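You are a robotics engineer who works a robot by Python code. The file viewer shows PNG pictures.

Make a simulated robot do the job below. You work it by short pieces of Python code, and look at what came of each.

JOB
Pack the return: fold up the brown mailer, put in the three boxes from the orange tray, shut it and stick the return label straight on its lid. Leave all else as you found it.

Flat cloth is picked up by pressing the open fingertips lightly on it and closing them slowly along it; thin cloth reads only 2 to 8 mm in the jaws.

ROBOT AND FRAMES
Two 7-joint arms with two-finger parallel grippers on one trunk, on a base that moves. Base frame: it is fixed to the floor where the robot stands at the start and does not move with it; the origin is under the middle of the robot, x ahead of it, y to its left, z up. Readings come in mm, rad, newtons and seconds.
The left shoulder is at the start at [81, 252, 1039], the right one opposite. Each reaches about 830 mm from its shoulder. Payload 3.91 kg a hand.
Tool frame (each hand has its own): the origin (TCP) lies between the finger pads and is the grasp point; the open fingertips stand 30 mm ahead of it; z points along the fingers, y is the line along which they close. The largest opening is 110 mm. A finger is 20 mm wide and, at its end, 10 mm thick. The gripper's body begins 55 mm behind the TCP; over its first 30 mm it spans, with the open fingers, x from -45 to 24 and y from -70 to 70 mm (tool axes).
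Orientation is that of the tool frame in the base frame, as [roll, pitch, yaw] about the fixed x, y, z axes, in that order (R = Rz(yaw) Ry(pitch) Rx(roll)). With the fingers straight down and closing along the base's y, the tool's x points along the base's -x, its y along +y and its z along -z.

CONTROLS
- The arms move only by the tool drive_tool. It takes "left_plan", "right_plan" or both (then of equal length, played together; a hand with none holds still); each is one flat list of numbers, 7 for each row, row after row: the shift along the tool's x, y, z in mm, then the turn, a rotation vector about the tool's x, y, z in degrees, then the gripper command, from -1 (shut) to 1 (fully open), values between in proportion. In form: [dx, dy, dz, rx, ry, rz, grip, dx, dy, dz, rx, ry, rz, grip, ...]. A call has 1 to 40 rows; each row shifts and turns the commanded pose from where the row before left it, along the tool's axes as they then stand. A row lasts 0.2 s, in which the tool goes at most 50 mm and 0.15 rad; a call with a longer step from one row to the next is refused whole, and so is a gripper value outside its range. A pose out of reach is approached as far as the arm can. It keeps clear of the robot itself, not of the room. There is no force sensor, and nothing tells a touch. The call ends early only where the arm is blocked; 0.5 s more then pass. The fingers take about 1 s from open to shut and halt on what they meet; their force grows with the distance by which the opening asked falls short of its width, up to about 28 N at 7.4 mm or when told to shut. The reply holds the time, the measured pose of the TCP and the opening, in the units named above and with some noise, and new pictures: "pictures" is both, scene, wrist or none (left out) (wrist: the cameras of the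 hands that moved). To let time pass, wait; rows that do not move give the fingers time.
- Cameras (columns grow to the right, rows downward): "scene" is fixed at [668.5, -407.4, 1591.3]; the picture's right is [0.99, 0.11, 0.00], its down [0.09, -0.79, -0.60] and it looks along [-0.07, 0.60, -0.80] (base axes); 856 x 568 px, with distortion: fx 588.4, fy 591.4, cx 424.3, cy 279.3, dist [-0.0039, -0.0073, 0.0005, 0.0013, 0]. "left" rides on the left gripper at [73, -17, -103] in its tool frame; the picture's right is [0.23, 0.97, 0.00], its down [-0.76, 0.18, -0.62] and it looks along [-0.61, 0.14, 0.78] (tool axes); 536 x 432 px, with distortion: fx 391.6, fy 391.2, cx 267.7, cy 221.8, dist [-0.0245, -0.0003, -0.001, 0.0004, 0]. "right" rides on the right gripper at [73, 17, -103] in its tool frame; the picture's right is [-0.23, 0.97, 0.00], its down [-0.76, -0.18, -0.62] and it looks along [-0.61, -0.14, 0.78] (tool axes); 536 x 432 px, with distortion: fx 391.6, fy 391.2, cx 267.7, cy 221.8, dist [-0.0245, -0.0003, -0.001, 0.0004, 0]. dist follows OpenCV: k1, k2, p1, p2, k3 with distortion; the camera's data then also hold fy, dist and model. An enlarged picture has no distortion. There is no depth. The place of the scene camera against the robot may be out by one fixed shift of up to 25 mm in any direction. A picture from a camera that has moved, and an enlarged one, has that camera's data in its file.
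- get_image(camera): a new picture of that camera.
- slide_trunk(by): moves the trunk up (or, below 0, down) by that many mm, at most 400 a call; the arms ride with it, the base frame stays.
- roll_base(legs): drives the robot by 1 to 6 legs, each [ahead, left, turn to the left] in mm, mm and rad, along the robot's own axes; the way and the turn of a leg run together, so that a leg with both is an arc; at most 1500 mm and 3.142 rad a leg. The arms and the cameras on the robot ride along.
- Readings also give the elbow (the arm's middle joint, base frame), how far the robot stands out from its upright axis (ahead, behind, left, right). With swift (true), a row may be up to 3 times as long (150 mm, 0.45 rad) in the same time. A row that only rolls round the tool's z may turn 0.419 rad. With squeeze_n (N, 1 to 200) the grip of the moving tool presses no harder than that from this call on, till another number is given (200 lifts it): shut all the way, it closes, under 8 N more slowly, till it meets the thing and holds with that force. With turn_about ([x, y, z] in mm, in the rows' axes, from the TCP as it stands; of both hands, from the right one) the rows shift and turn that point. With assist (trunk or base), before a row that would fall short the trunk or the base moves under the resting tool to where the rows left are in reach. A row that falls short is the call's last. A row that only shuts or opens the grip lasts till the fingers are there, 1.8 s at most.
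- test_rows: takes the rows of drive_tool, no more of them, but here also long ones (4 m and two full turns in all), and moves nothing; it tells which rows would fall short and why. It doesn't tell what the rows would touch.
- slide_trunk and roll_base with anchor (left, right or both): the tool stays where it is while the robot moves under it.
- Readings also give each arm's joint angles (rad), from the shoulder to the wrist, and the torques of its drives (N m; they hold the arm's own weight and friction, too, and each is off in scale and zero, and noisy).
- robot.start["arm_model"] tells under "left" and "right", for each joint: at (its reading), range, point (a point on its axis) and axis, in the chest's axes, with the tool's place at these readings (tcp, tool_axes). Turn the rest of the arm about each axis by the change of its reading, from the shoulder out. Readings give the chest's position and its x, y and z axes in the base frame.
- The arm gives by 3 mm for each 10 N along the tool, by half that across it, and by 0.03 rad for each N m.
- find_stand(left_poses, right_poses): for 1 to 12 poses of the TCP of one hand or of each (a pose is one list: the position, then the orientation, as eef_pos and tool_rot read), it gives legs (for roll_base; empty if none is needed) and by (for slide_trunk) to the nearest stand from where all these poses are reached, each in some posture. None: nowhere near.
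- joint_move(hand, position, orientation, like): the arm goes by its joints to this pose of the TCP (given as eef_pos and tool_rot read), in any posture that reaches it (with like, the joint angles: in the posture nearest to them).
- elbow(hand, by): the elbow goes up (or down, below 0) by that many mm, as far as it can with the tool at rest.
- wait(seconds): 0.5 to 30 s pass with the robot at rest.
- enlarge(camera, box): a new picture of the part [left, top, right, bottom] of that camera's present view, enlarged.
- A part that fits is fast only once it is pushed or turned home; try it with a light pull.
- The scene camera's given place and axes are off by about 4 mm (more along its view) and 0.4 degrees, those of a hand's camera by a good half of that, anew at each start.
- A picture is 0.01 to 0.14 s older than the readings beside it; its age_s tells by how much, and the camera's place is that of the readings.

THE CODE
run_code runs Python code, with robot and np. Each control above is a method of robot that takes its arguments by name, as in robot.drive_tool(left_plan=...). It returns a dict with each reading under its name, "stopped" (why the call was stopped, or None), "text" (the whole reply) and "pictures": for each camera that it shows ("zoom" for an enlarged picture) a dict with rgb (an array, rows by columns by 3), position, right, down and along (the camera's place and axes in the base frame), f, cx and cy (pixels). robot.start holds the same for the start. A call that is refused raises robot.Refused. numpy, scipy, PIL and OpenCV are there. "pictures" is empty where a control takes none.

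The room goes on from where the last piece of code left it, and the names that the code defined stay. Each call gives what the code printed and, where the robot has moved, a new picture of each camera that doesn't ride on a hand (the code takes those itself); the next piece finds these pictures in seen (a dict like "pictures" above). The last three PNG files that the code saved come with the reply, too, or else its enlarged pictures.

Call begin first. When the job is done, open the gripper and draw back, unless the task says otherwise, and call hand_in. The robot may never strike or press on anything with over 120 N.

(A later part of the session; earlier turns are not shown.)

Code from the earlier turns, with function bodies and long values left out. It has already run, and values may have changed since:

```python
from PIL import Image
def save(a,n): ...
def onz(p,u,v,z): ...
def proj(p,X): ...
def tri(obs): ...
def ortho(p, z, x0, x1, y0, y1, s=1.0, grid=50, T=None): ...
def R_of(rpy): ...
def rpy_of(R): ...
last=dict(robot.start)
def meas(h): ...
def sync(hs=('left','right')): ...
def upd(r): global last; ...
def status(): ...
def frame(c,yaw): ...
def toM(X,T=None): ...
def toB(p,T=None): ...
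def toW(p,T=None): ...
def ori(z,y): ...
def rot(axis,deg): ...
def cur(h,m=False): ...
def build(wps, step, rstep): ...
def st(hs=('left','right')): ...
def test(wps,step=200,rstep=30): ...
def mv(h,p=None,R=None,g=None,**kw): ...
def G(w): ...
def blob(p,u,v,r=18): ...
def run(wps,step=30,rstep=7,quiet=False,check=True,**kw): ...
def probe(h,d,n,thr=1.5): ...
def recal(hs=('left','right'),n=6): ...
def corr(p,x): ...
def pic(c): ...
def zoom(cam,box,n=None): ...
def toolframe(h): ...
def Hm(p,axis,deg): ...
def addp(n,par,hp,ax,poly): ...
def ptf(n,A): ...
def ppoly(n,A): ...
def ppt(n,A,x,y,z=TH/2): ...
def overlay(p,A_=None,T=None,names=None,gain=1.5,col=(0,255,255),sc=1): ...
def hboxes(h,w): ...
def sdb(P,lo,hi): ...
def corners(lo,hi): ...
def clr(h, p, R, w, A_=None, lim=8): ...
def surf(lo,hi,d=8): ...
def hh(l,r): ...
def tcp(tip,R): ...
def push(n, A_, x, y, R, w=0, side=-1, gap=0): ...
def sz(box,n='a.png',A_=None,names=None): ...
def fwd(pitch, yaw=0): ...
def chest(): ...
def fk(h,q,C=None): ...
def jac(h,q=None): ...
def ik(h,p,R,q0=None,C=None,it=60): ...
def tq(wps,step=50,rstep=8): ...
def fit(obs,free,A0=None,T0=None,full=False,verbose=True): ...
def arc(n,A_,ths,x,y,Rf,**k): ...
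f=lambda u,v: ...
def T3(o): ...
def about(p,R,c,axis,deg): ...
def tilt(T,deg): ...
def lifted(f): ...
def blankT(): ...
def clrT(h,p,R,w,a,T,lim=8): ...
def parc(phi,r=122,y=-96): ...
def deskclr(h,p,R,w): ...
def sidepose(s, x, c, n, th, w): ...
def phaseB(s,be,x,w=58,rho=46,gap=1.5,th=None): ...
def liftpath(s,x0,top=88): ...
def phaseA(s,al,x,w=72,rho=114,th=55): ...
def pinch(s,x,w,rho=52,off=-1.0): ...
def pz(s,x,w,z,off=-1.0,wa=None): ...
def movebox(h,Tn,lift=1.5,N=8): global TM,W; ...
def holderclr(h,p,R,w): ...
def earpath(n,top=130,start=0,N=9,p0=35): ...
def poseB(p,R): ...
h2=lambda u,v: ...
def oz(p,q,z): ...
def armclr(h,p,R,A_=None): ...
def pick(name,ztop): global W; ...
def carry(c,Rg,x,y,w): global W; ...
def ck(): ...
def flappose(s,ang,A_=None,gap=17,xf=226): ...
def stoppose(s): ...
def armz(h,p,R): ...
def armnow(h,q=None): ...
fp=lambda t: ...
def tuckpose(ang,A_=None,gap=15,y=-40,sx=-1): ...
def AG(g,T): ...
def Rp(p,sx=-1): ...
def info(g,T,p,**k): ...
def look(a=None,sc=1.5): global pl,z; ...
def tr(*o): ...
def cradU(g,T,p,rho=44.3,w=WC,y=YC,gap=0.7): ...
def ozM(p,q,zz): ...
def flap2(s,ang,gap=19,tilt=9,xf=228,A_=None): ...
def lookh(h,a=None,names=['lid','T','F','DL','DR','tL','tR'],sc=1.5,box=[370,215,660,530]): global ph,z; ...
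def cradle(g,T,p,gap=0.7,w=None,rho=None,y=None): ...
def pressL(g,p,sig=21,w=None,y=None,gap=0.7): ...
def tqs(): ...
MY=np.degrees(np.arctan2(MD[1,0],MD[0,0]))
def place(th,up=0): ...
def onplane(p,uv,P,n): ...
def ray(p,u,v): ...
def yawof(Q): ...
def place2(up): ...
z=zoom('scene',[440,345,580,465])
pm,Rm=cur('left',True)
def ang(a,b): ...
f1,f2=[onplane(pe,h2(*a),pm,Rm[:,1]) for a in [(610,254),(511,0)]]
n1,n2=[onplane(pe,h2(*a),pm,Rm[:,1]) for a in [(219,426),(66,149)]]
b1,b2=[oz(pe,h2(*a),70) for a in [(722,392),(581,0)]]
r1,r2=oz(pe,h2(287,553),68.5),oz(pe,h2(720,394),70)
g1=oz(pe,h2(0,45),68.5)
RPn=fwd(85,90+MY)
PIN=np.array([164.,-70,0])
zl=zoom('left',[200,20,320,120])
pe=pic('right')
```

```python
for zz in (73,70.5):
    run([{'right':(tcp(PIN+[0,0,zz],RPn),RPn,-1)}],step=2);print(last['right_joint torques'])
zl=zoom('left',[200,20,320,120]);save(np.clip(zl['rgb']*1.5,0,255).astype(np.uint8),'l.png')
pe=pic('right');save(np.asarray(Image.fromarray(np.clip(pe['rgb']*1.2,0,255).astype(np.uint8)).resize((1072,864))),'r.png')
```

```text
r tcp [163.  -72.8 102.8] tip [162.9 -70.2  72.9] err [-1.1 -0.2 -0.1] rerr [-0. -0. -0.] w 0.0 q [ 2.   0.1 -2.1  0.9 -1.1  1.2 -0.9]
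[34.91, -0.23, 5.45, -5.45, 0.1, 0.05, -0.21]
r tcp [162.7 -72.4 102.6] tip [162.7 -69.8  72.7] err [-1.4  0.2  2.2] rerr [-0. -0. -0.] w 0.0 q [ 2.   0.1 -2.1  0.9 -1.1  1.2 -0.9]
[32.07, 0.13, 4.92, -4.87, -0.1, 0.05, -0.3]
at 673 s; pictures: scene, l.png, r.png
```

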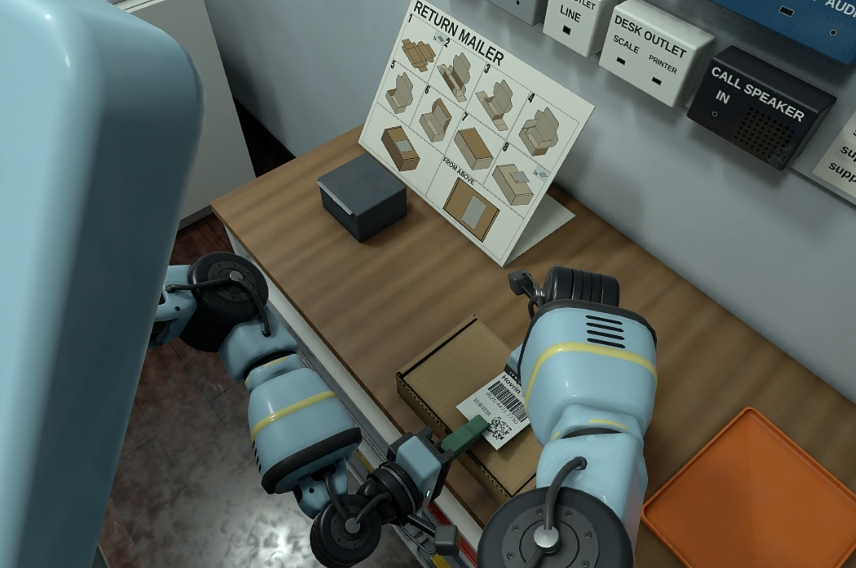

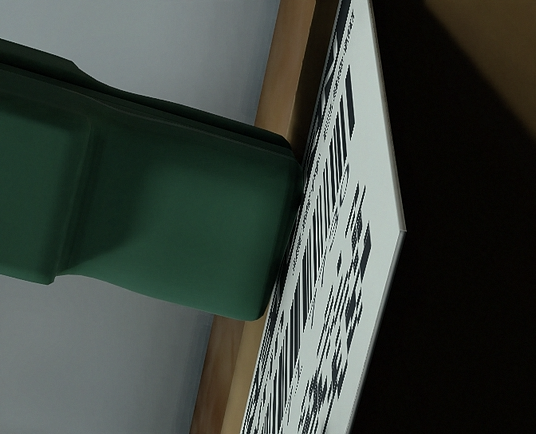

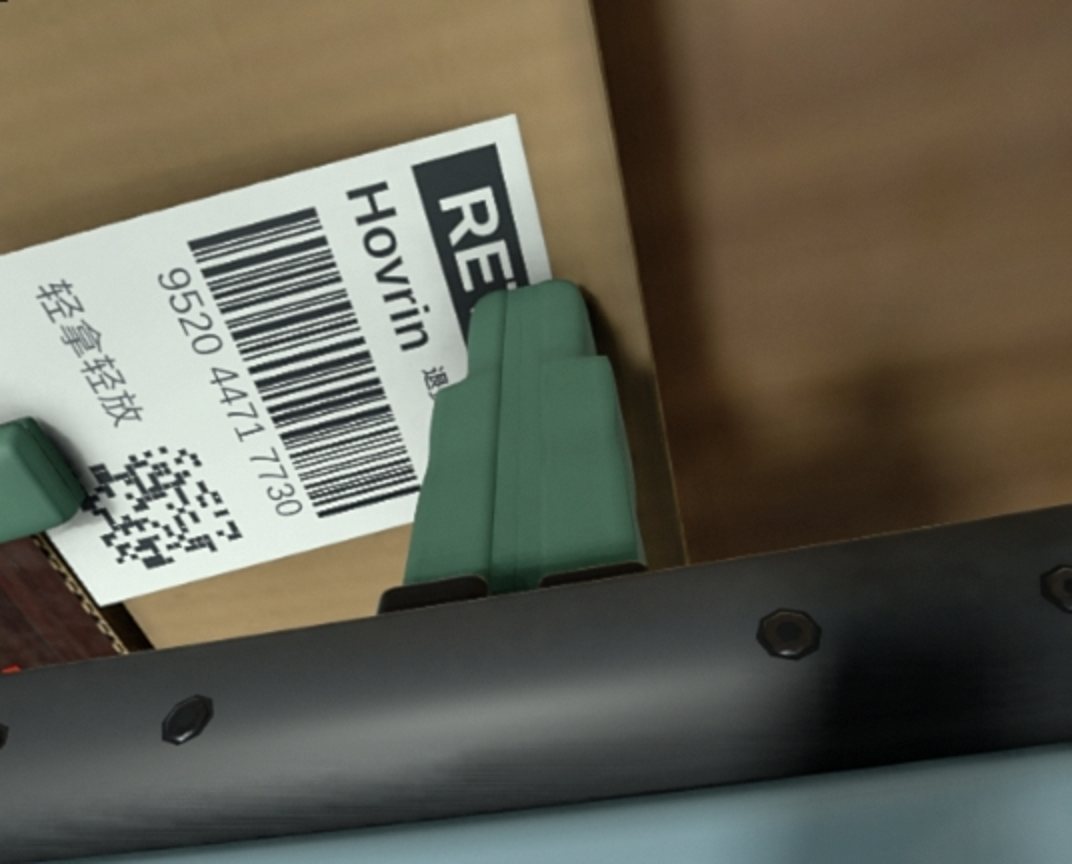

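```python
run([{'right':(tcp(PIN+[0,0,69.3],RPn),RPn,-1)}],step=2);print(last['right_joint torques'])
q,R=cur('left')
run([{'left':(q,R,G(6)),'n':1}])
zl=zoom('left',[200,0,400,200]);save(np.clip(zl['rgb']*1.5,0,255).astype(np.uint8),'l0.png')
run([{'left':(q+[-12,0,0],R,G(6))},{'left':(q+[-20,0,0],R,G(6))}],step=2)
run([{'left':(q+[-32,0,3],R,G(6))}],step=6)
zl=zoom('left',[200,0,400,200]);save(np.clip(zl['rgb']*1.5,0,255).astype(np.uint8),'l.png')
pe=pic('right');save(np.asarray(Image.fromarray(np.clip(pe['rgb']*1.2,0,255).astype(np.uint8)).resize((1072,864))),'r.png');print(last['right_joint torques'])
```

```text
r tcp [162.8 -72.4 102.3] tip [162.7 -69.8  72.4] err [-1.3  0.2  3.1] rerr [ 0.1  0.1 -0. ] w 0.0 q [ 2.   0.  -2.1  0.8 -1.1  1.2 -0.9]
[30.98, 0.81, 4.55, -6.03, -0.22, -0.04, -0.29]
l tcp [ 38.2 -71.3  90.9] tip [ 67.8 -70.6  85.8] err [0.1 0.8 0.4] rerr [-0.1  0.2 -0.1] w 6.4 q [ 1.4  0.1 -1.8  1.6 -0.4 -1.7 -2.9]
l tcp [ 18.7 -71.2  91.7] tip [ 48.3 -70.5  86.6] err [0.6 0.9 1.2] rerr [-0.1  0.2 -0.1] w 6.3 q [ 1.4  0.1 -1.9  1.7 -0.4 -1.8 -2.9]
l tcp [  4.9 -70.5  94.7] tip [ 34.4 -69.8  89.6] err [-1.3  1.6  1.2] rerr [-0.1  0.2 -0.1] w 6.3 q [ 1.4  0.  -1.9  1.7 -0.4 -1.8 -2.9]
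[32.2, 0.25, 5.21, -5.3, -0.05, 0.02, -0.17]
at 677 s; pictures: scene, l0.png, l.png, r.png
```

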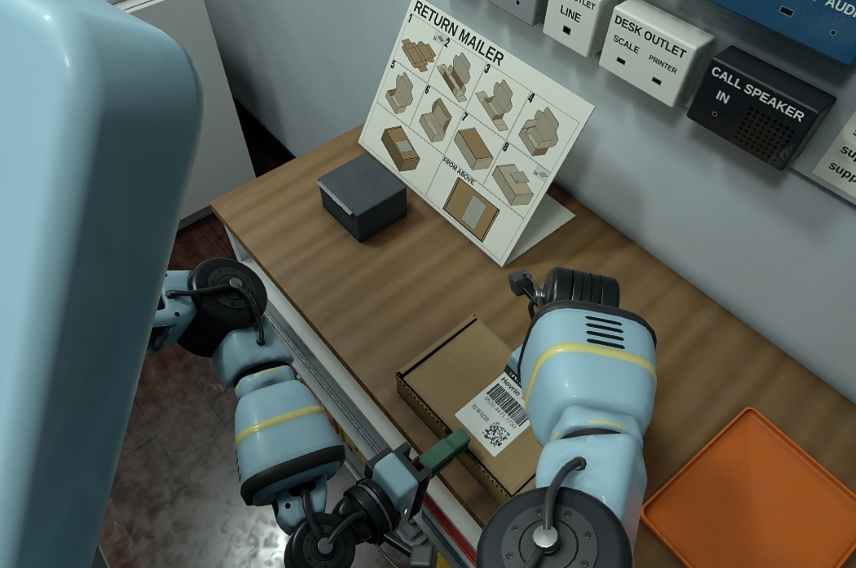

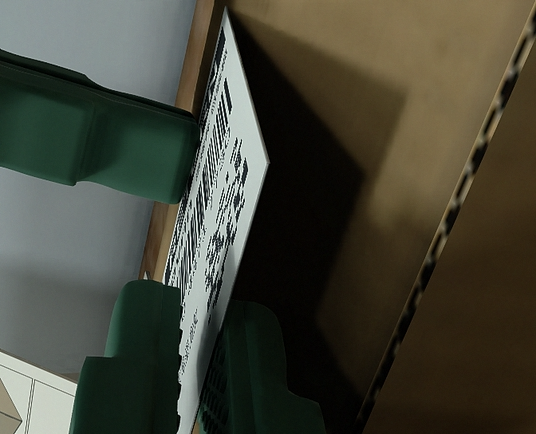

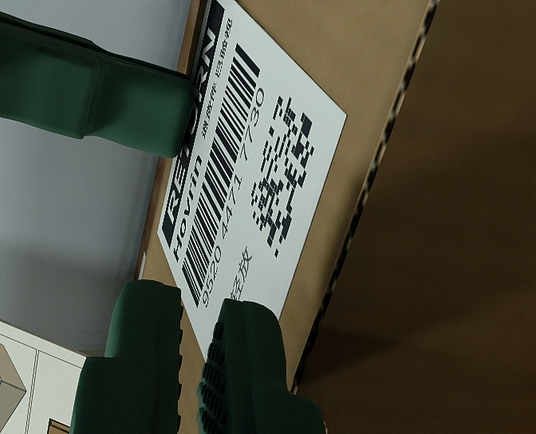

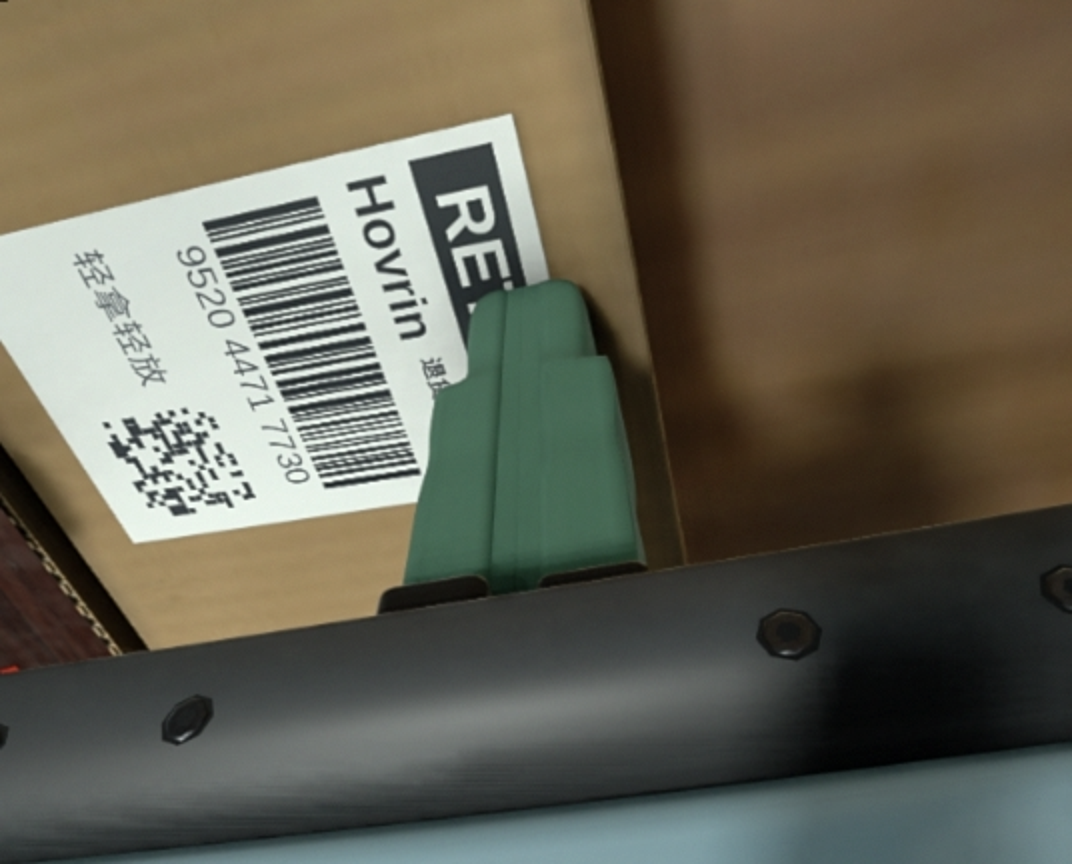

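```python
run([{'right':(tcp(PIN+[0,0,67.3],RPn),RPn,-1)}],step=2);print(last['right_joint torques'])
upd(robot.wait(seconds=1))
run([{'right':(tcp(PIN+[0,0,76],RPn),RPn,-1)}],step=4);print(last['right_joint torques'])
RV=fwd(70,90+MY)
run([{'right':(tcp([112,-135,150],RV),RV,-1)}],step=20)
pe=pic('right');save(np.asarray(Image.fromarray(np.clip(pe['rgb']*1.2,0,255).astype(np.uint8)).resize((1072,864))),'r.png')
```

```text
r tcp [163.  -73.4 101.2] tip [163.  -70.8  71.3] err [-1.  -0.8  4. ] rerr [-0.  -0.1 -0. ] w 0.0 q [ 2.   0.  -2.1  0.8 -1.1  1.2 -0.9]
[28.66, -0.19, 4.16, -4.21, -0.11, -0.05, -0.2]
r tcp [163.6 -72.  106. ] tip [163.6 -69.4  76.1] err [-0.4  0.6  0.1] rerr [-0. -0. -0.] w 0.0 q [ 2.   0.1 -2.1  0.9 -1.1  1.2 -0.9]
[35.62, 0.17, 6.14, -4.81, 0.15, 0.15, -0.21]
r tcp [ 110.  -145.6  178.7] tip [ 109.8 -135.4  150.5] err [-2.3 -0.3  0.5] rerr [-0.1 -0.1 -0.3] w 0.0 q [ 2.2  0.5 -2.   1.4 -1.1  1.1 -0.9]
at 681 s; pictures: scene, r.png
```

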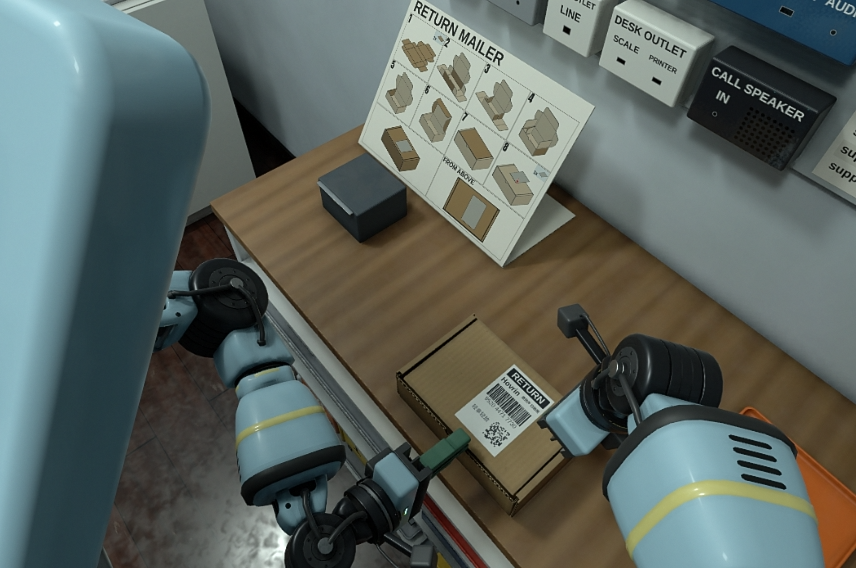

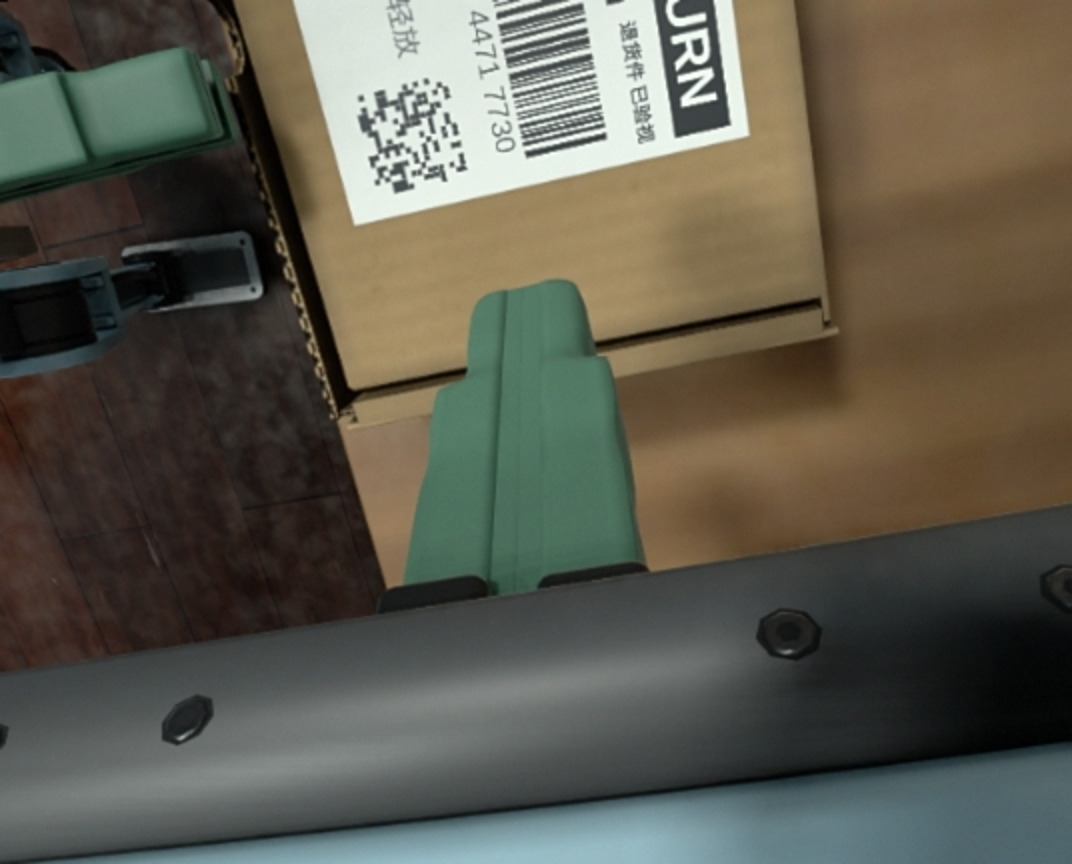

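```python
q,R=cur('left');run([{'left':(q+[-22,0,6],R,G(30))}])
RPn=fwd(88,90+MY);LBC=np.array([112.,-70.5,0])
def pressat(dx,dy,F=9,z0=72.5,zmin=59):
    P=LBC+rot('z',MY)@[dx,dy,0]
    run([{'right':(tcp(P+[0,0,82],RPn),RPn,-1)},{'right':(tcp(P+[0,0,75],RPn),RPn,-1)}],step=20,quiet=True)
    t0=last['right_joint torques'][0];arm=(P[0]+402)/1000;log=[]
    for zz in np.arange(z0-2,zmin-.1,-1.5):
        run([{'right':(tcp(P+[0,0,zz],RPn),RPn,-1)}],step=3,quiet=True)
        f_=(t0-last['right_joint torques'][0])/arm;pm,Rm=cur('right',True);log.append((float(zz),round(float((pm+30*Rm[:,2])[2]),1),round(f_,1)))
        if f_>F: break
    upd(robot.wait(seconds=1))
    zl=zoom('left',[200,0,440,220])
    run([{'right':(tcp(P+[0,0,82],RPn),RPn,-1)}],step=6,quiet=True)
    print((dx,dy),log);return zl
run([{'right':(tcp(LBC+[0,0,110],RPn),RPn,-1)}],step=20)
zl=pressat(0,0);save(np.clip(zl['rgb']*1.5,0,255).astype(np.uint8),'l0.png')
zl=zoom('left',[200,0,440,220]);save(np.clip(zl['rgb']*1.5,0,255).astype(np.uint8),'l.png')
```

```text
l tcp [-16.8 -72.5 100.6] tip [ 12.8 -71.8  95.5] err [-0.9 -0.5  1.1] rerr [-0.2  0.2 -0.1] w 30.1 q [ 1.4  0.  -1.9  1.8 -0.4 -1.9 -2.9]
r tcp [112.8 -72.5 140.5] tip [112.8 -71.3 110.5] err [ 0.8 -0.9  0.5] rerr [0.2 0.  0. ] w 0.0 q [ 2.2  0.1 -2.1  1.2 -1.2  1.2 -0.7]
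(0, 0) [(70.5, 71.0, np.float64(0.8)), (69.0, 68.8, np.float64(0.4)), (67.5, 68.3, np.float64(0.7)), (66.0, 68.3, np.float64(6.5)), (64.5, 67.5, np.float64(13.4))]
at 689 s; pictures: scene, l0.png, l.png
```

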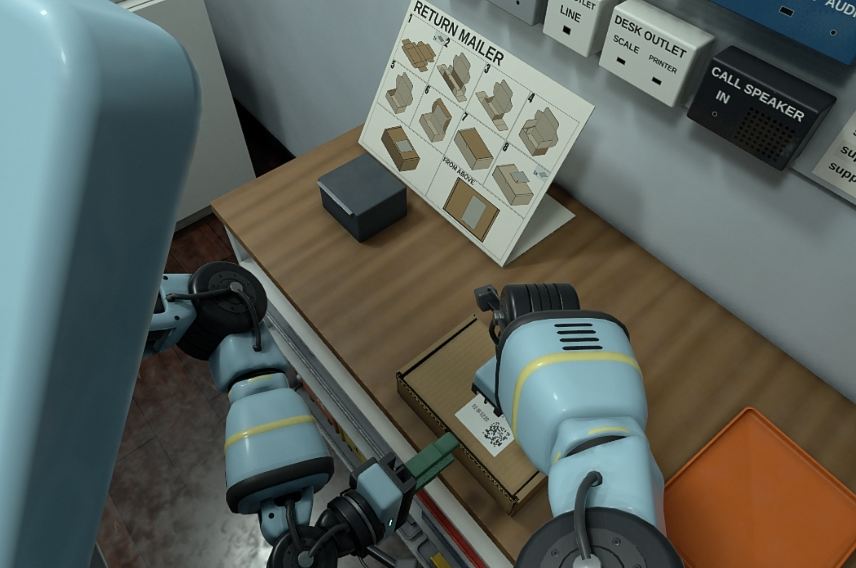

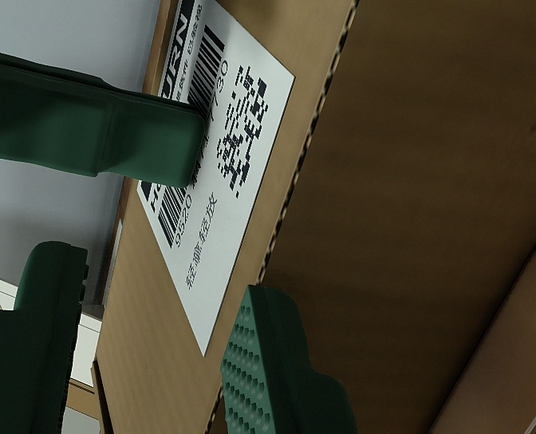

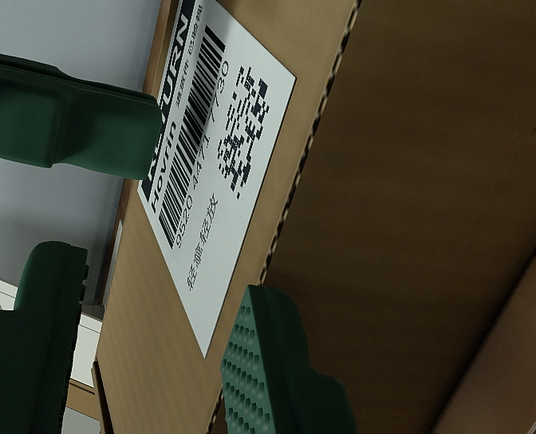

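```python
for dx,dy in [(43,24),(43,-24),(0,-24),(-43,-24),(-43,0),(-43,24),(0,24)]:
    zl=pressat(dx,dy,F=7,z0=72.5 if dx>0 else 71,zmin=61)
save(np.clip(zl['rgb']*1.5,0,255).astype(np.uint8),'l.png')
run([{'right':(tcp(LBC+[0,0,130],RPn),RPn,-1)},{'right':(tcp([112,-95,215],fwd(62,90+MY)),fwd(62,90+MY),G(100))}],step=20)
pe=pic('right');save(np.asarray(Image.fromarray(np.clip(pe['rgb']*1.2,0,255).astype(np.uint8)).resize((1072,864))),'r.png')
```

```text
(43, 24) [(70.5, 70.9, np.float64(-1.3)), (69.0, 69.7, np.float64(1.8)), (67.5, 69.6, np.float64(5.3)), (66.0, 69.4, np.float64(10.1))]
(43, -24) [(70.5, 70.1, np.float64(-1.0)), (69.0, 68.1, np.float64(1.0)), (67.5, 67.9, np.float64(5.6)), (66.0, 67.7, np.float64(12.1))]
(0, -24) [(69.0, 69.7, np.float64(1.3)), (67.5, 67.8, np.float64(2.5)), (66.0, 68.8, np.float64(6.3)), (64.5, 68.7, np.float64(11.9))]
(-43, -24) [(69.0, 67.8, np.float64(-2.2)), (67.5, 66.9, np.float64(-0.9)), (66.0, 65.7, np.float64(4.8)), (64.5, 65.5, np.float64(8.5))]
(-43, 0) [(69.0, 69.0, np.float64(-0.1)), (67.5, 68.1, np.float64(1.7)), (66.0, 66.7, np.float64(7.3))]
(-43, 24) [(69.0, 67.8, np.float64(1.5)), (67.5, 67.6, np.float64(2.7)), (66.0, 67.4, np.float64(5.0)), (64.5, 67.2, np.float64(10.3))]
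(0, 24) [(69.0, 68.4, np.float64(0.9)), (67.5, 68.9, np.float64(5.1)), (66.0, 68.7, np.float64(9.7))]
r tcp [ 111.9 -109.2  240.2] tip [111.6 -95.1 213.7] err [-0.4 -0.1 -1.3] rerr [ 0.   0.1 -0.1] w 99.9 q [ 2.2  0.5 -1.9  1.4 -1.   1.1 -0.9]
at 727 s; pictures: scene, l.png, r.png
```

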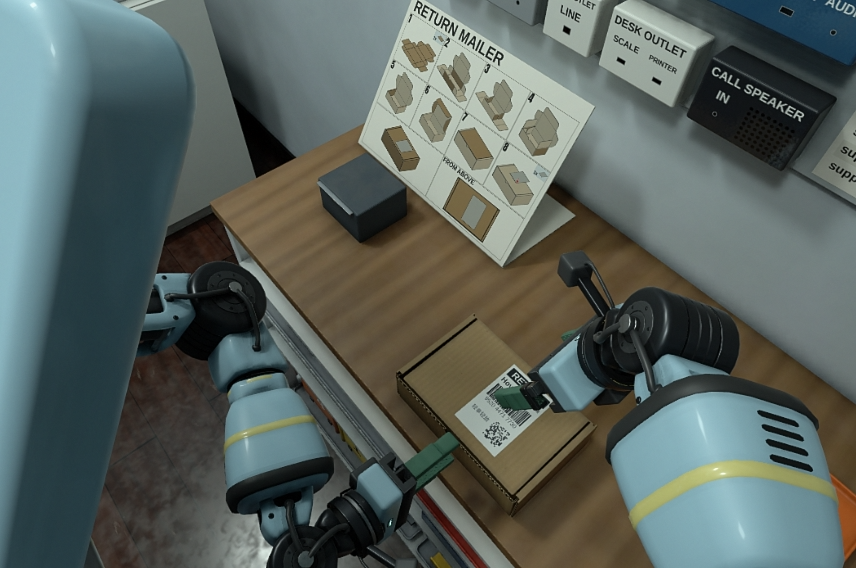

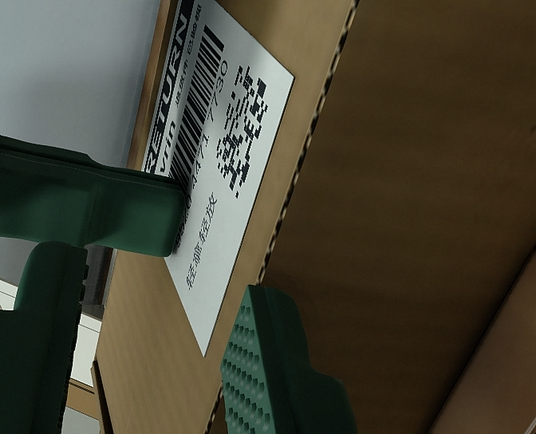

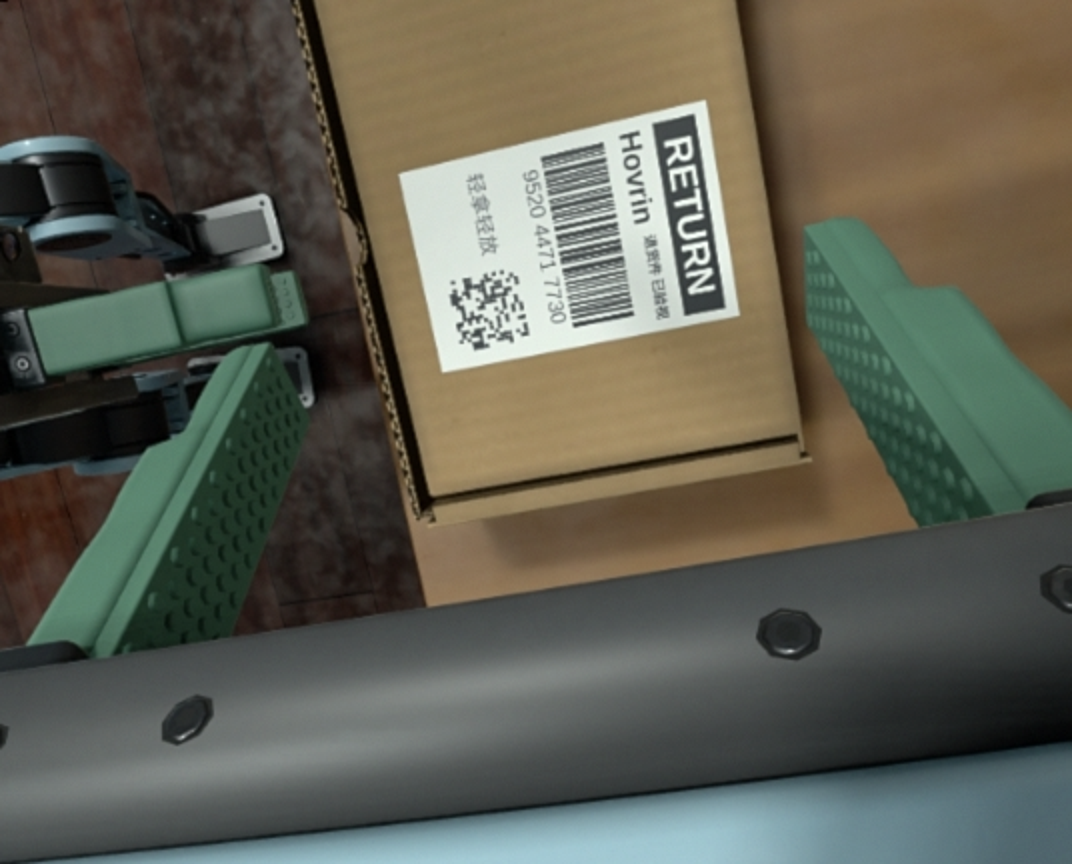

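```python
PV=(tcp([112,-95,215],fwd(62,90+MY)),fwd(62,90+MY))
zb=zoom('scene',[440,345,600,520]);lb=zoom('left',[200,0,440,220])
run([{'right':(tcp(LBC+[0,0,130],RPn),RPn,-1)}],step=20)
run([{'right':(tcp(LBC+[0,0,75],RPn),RPn,-1)}],step=15);t0=last['right_joint torques'][0]
run([{'right':(tcp(LBC+[0,0,67.0],RPn),RPn,-1)}],step=2);print('F',(t0-last['right_joint torques'][0])/.514)
l1=zoom('left',[200,0,440,220])
run([{'right':(tcp(LBC+[0,-5,67.0],RPn),RPn,-1)}],step=1);print('F',(t0-last['right_joint torques'][0])/.514,last['right_joint torques'])
l2=zoom('left',[200,0,440,220])
run([{'right':(tcp(LBC+[0,-5,82],RPn),RPn,-1)},{'right':(tcp(LBC+[0,0,130],RPn),RPn,-1)},{'right':(*PV,G(100))}],step=15)
save(np.clip(np.hstack([l1['rgb'],l2['rgb']])*1.5,0,255).astype(np.uint8),'l.png')
za=zoom('scene',[440,345,600,520])
save(np.clip(np.abs(za['rgb'].astype(int)-zb['rgb'])*3,0,255).astype(np.uint8),'d.png')
pe2=pic('right');save(np.asarray(Image.fromarray(np.clip(pe2['rgb']*1.2,0,255).astype(np.uint8)).resize((1072,864))),'r.png')
```

```text
r tcp [110.8 -71.5 158.2] tip [110.9 -70.4 128.2] err [-1.2  0.1 -1.8] rerr [ 0.1 -0.2 -0.1] w 64.9 q [ 2.2  0.1 -2.1  1.2 -1.1  1.2 -0.7]
r tcp [111.9 -71.8 103.6] tip [111.9 -70.7  73.6] err [-0.1 -0.3 -1.4] rerr [ 0.1  0.  -0.1] w 33.9 q [ 2.1  0.1 -2.1  1.2 -1.2  1.1 -0.7]
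r tcp [113.7 -72.7  96.9] tip [113.8 -71.7  66.9] err [ 1.7 -1.2 -0.1] rerr [ 0.  -0.1 -0.1] w 0.3 q [ 2.1  0.1 -2.1  1.2 -1.2  1.1 -0.7]
F 7.548638132295718
r tcp [111.7 -76.   98.8] tip [111.8 -74.8  68.8] err [-0.4  0.5  1.8] rerr [ 0.3 -0.3  0.1] w 0.3 q [ 2.1  0.1 -2.1  1.2 -1.2  1.1 -0.7]
F 9.513618677042796 [28.76, 1.55, 3.9, -4.78, -0.24, 0.65, -0.2]
r tcp [ 110.9 -109.7  240.1] tip [110.6 -95.6 213.6] err [-1.5 -0.6 -1.4] rerr [ 0.  -0.  -0.2] w 100.5 q [ 2.2  0.5 -1.9  1.4 -1.   1.1 -0.9]
at 735 s; pictures: scene, l.png, d.png, r.png
```

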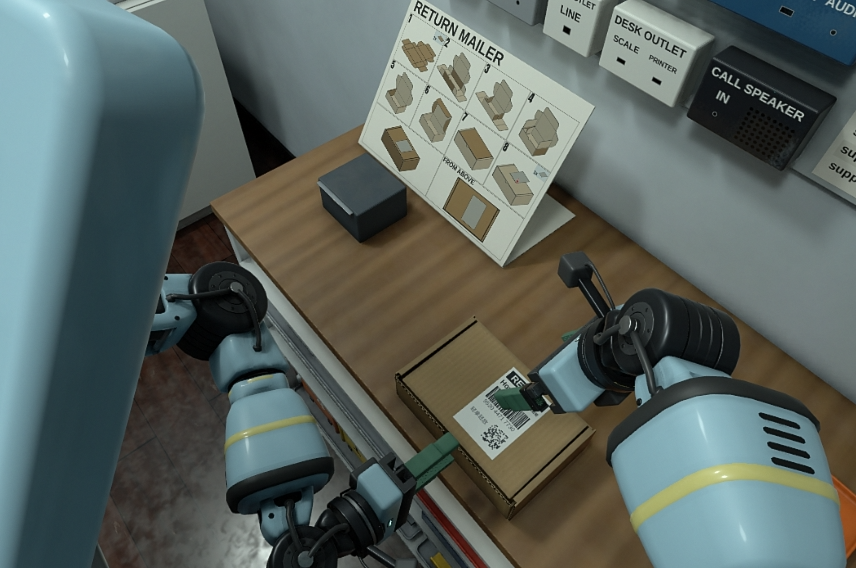

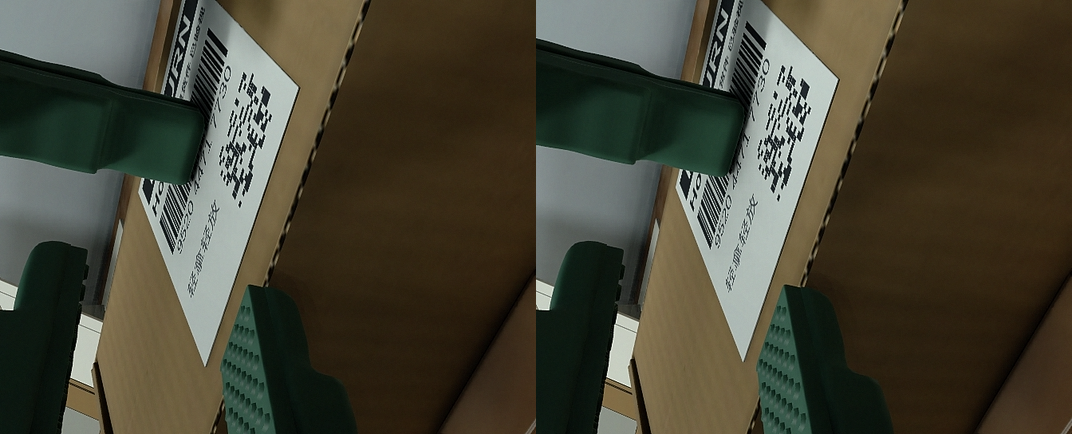

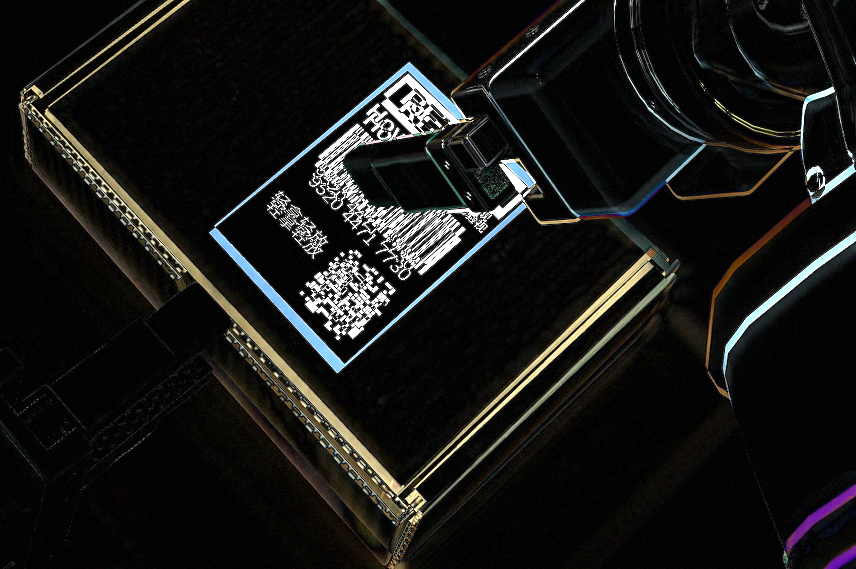

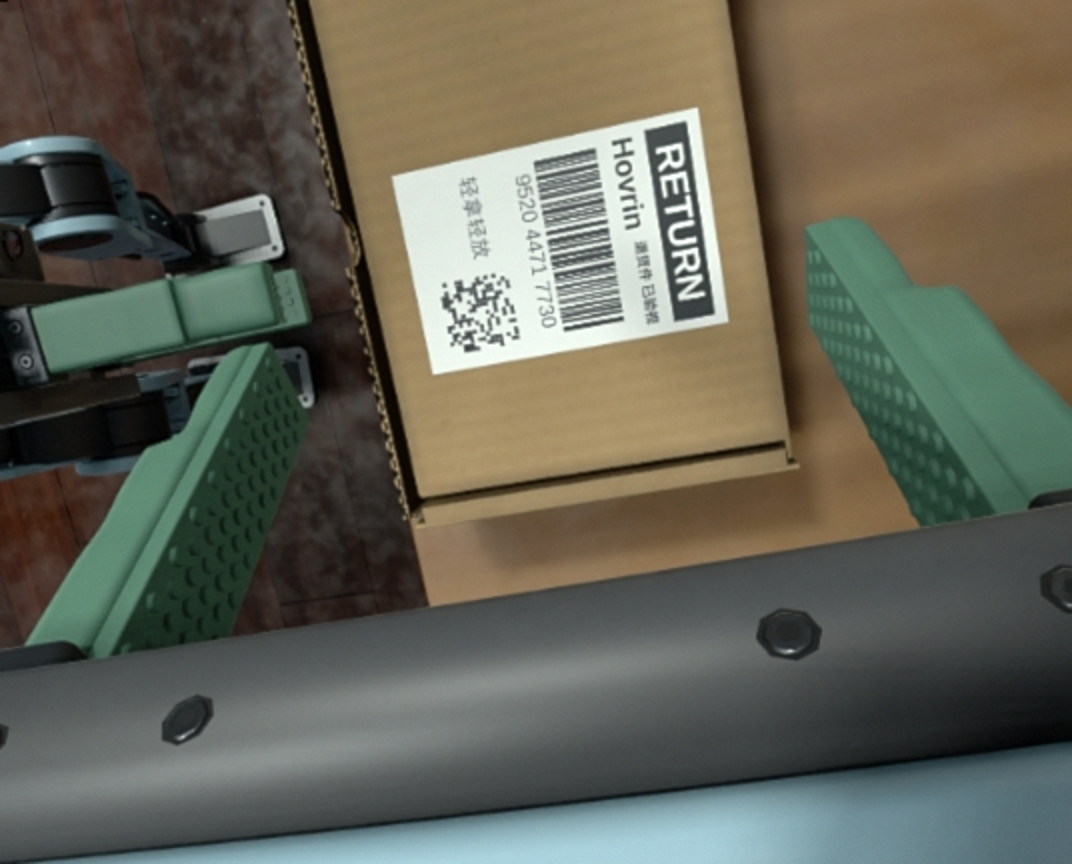

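```python
def rel(p,lab,FR,BR,FL):
    f=lambda q,zz: np.array(oz(p,h2(*q),zz))
    a,b,c=f(FR,67),f(BR,69.5),f(FL,67);e1=(b-a)[:2]/np.linalg.norm((b-a)[:2]);e2=np.array([-e1[1],e1[0]])
    Q=np.array([f(q,zz) for q,zz in zip(lab,[69.7,69.7,67.7,67.7])]);Q[:,:2]=(Q[:,:2]-a[:2])@np.stack([e1,e2],1)
    print(Q[:,:2].round(1).tolist(),yawof(Q)[:3],'lid depth',np.linalg.norm(b-a).round(1))
rel(pe,[(706,100),(738,316),(443,372),(400,174)],(431,497),(798,435),(313,0))
rel(pe2,[(697,107),(728,322),(434,375),(392,176)],(421,498),(786,441),(307,0))
q,R=cur('left')
wl=[{'left':(q+[-10,15,40],R,G(110))},{'left':(np.array([-10,150,190.]),Rp(20),G(110))},{'left':(np.array([-20,290,220.]),fwd(25,0),G(110))}]
print(tq(wl));run(wl)
run([{'right':(np.array([20,-300,240.]),fwd(35,50),G(110))}])
upd(robot.wait(seconds=5))
z=zoom('scene',[385,305,625,525]);save(np.clip(z['rgb']*1.4,0,255).astype(np.uint8),'z.png')
s0=robot.start['pictures']['scene']['rgb'];s1=pic('scene')['rgb'];save(np.vstack([s0,s1]),'cmp.png')
```

```text
[[129.2, 123.3], [128.4, 47.5], [16.1, 48.0], [16.3, 122.9]] (np.float64(-0.06), np.float64(-0.35), array([72.5, 85.4, 68.7])) lid depth 143.3
[[128.3, 123.1], [128.1, 47.4], [15.8, 47.5], [15.6, 122.9]] (np.float64(0.07), np.float64(-0.01), array([72. , 85.2, 68.7])) lid depth 142.9
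left hand would fall short: row 8, 9, 10, 11, 12, 13, 14, 15, 16, 17 (row 8: joint 4 at its end (1 is at the shoulder); short by 11.0 mm and 0.105 rad; the last pose is in reach with the trunk moved by 50.0 mm; with assist the robot looks for a place from which the rows are in reach)
Traceback (most recent call last):
  File "code177", line 10, in <module>
    print(tq(wl));run(wl)
                  ~~~^^^^
  File "code15", line 9, in run
    raise RuntimeError('chunk %d: '%i+t['text'])
RuntimeError: chunk 0: left hand would fall short: row 12, 13, 14, 15, 16, 17, 18, 19, 20, 21, 22, 23 (row 12: joint 4 at its end (1 is at the shoulder); short by 10.0 mm and 0.105 rad; the last pose is in reach with the trunk moved by 50.0 mm; with assist the robot looks for a place from which the rows are in reach)
at 735 s; pictures: scene
```

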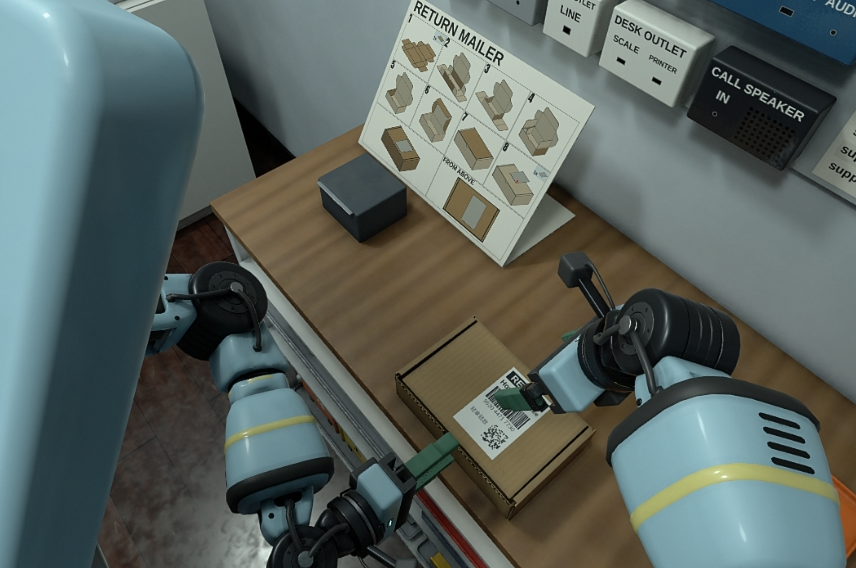

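```python
q,R=cur('left')
wl=[{'left':(q+[0,15,45],R,G(30))},{'left':(np.array([40,130,180.]),Rp(20),G(30))},{'left':(np.array([50,240,190.]),fwd(25,0),G(110))}]
print(tq(wl));run(wl)
run([{'right':(np.array([20,-300,240.]),fwd(35,50),G(110))}])
upd(robot.wait(seconds=5))
z=zoom('scene',[385,305,625,525]);save(np.clip(z['rgb']*1.4,0,255).astype(np.uint8),'z.png')
s0=robot.start['pictures']['scene']['rgb'];s1=pic('scene')['rgb'];save(np.vstack([s0,s1]),'cmp.png')
```

```text
every row is in reach
l tcp [ 48.3 240.3 190.2] tip [ 75.5 240.3 177.6] err [-1.7  0.3  0.2] rerr [-0.4 -0.1  0.2] w 110.1 q [ 1.6  1.1 -1.5  2.4  0.1 -1.2 -1.6]
r tcp [  19.5 -299.8  238.7] tip [  35.2 -280.9  221.5] err [-0.5  0.2 -1.3] rerr [0.  0.1 0.2] w 110.2 q [ 2.3  1.4 -2.   2.1 -1.3  0.5 -0.4]
at 747 s; pictures: scene, z.png, cmp.png
```

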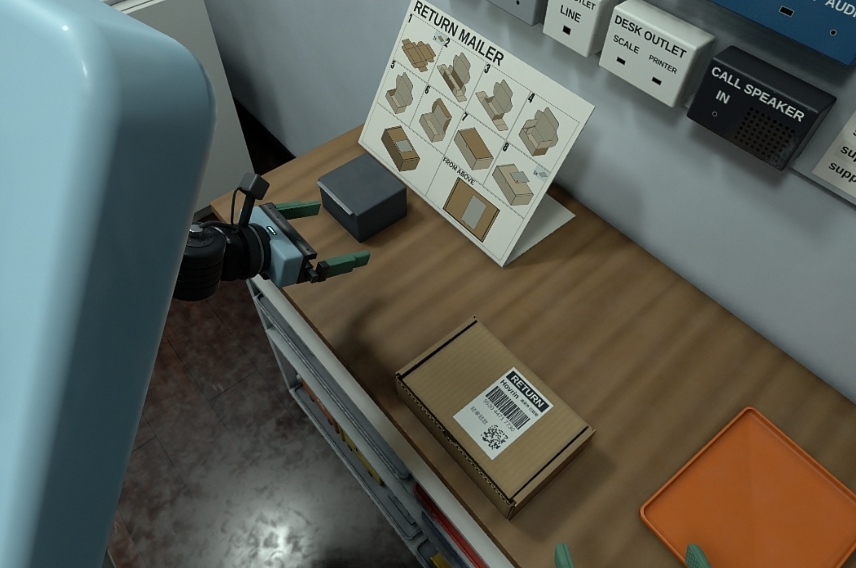

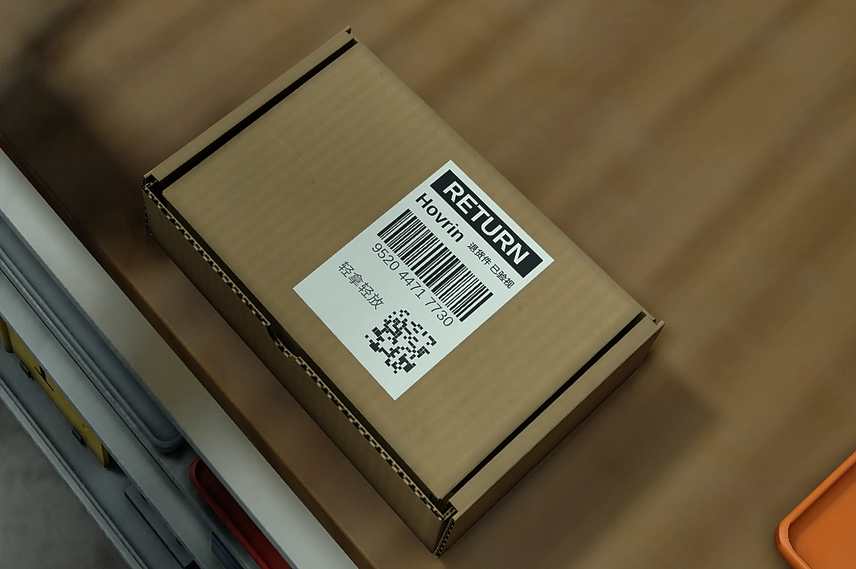

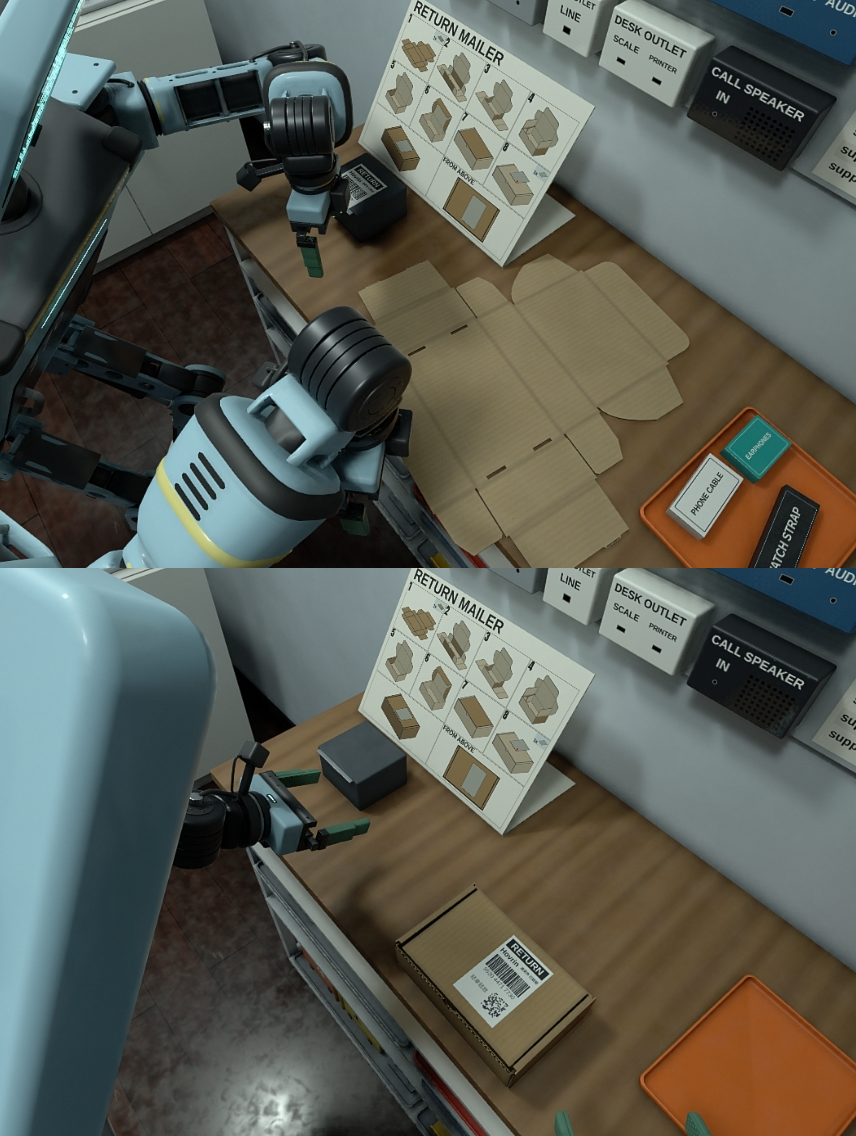

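Request:
hand_in()

```text
Handed in.
```

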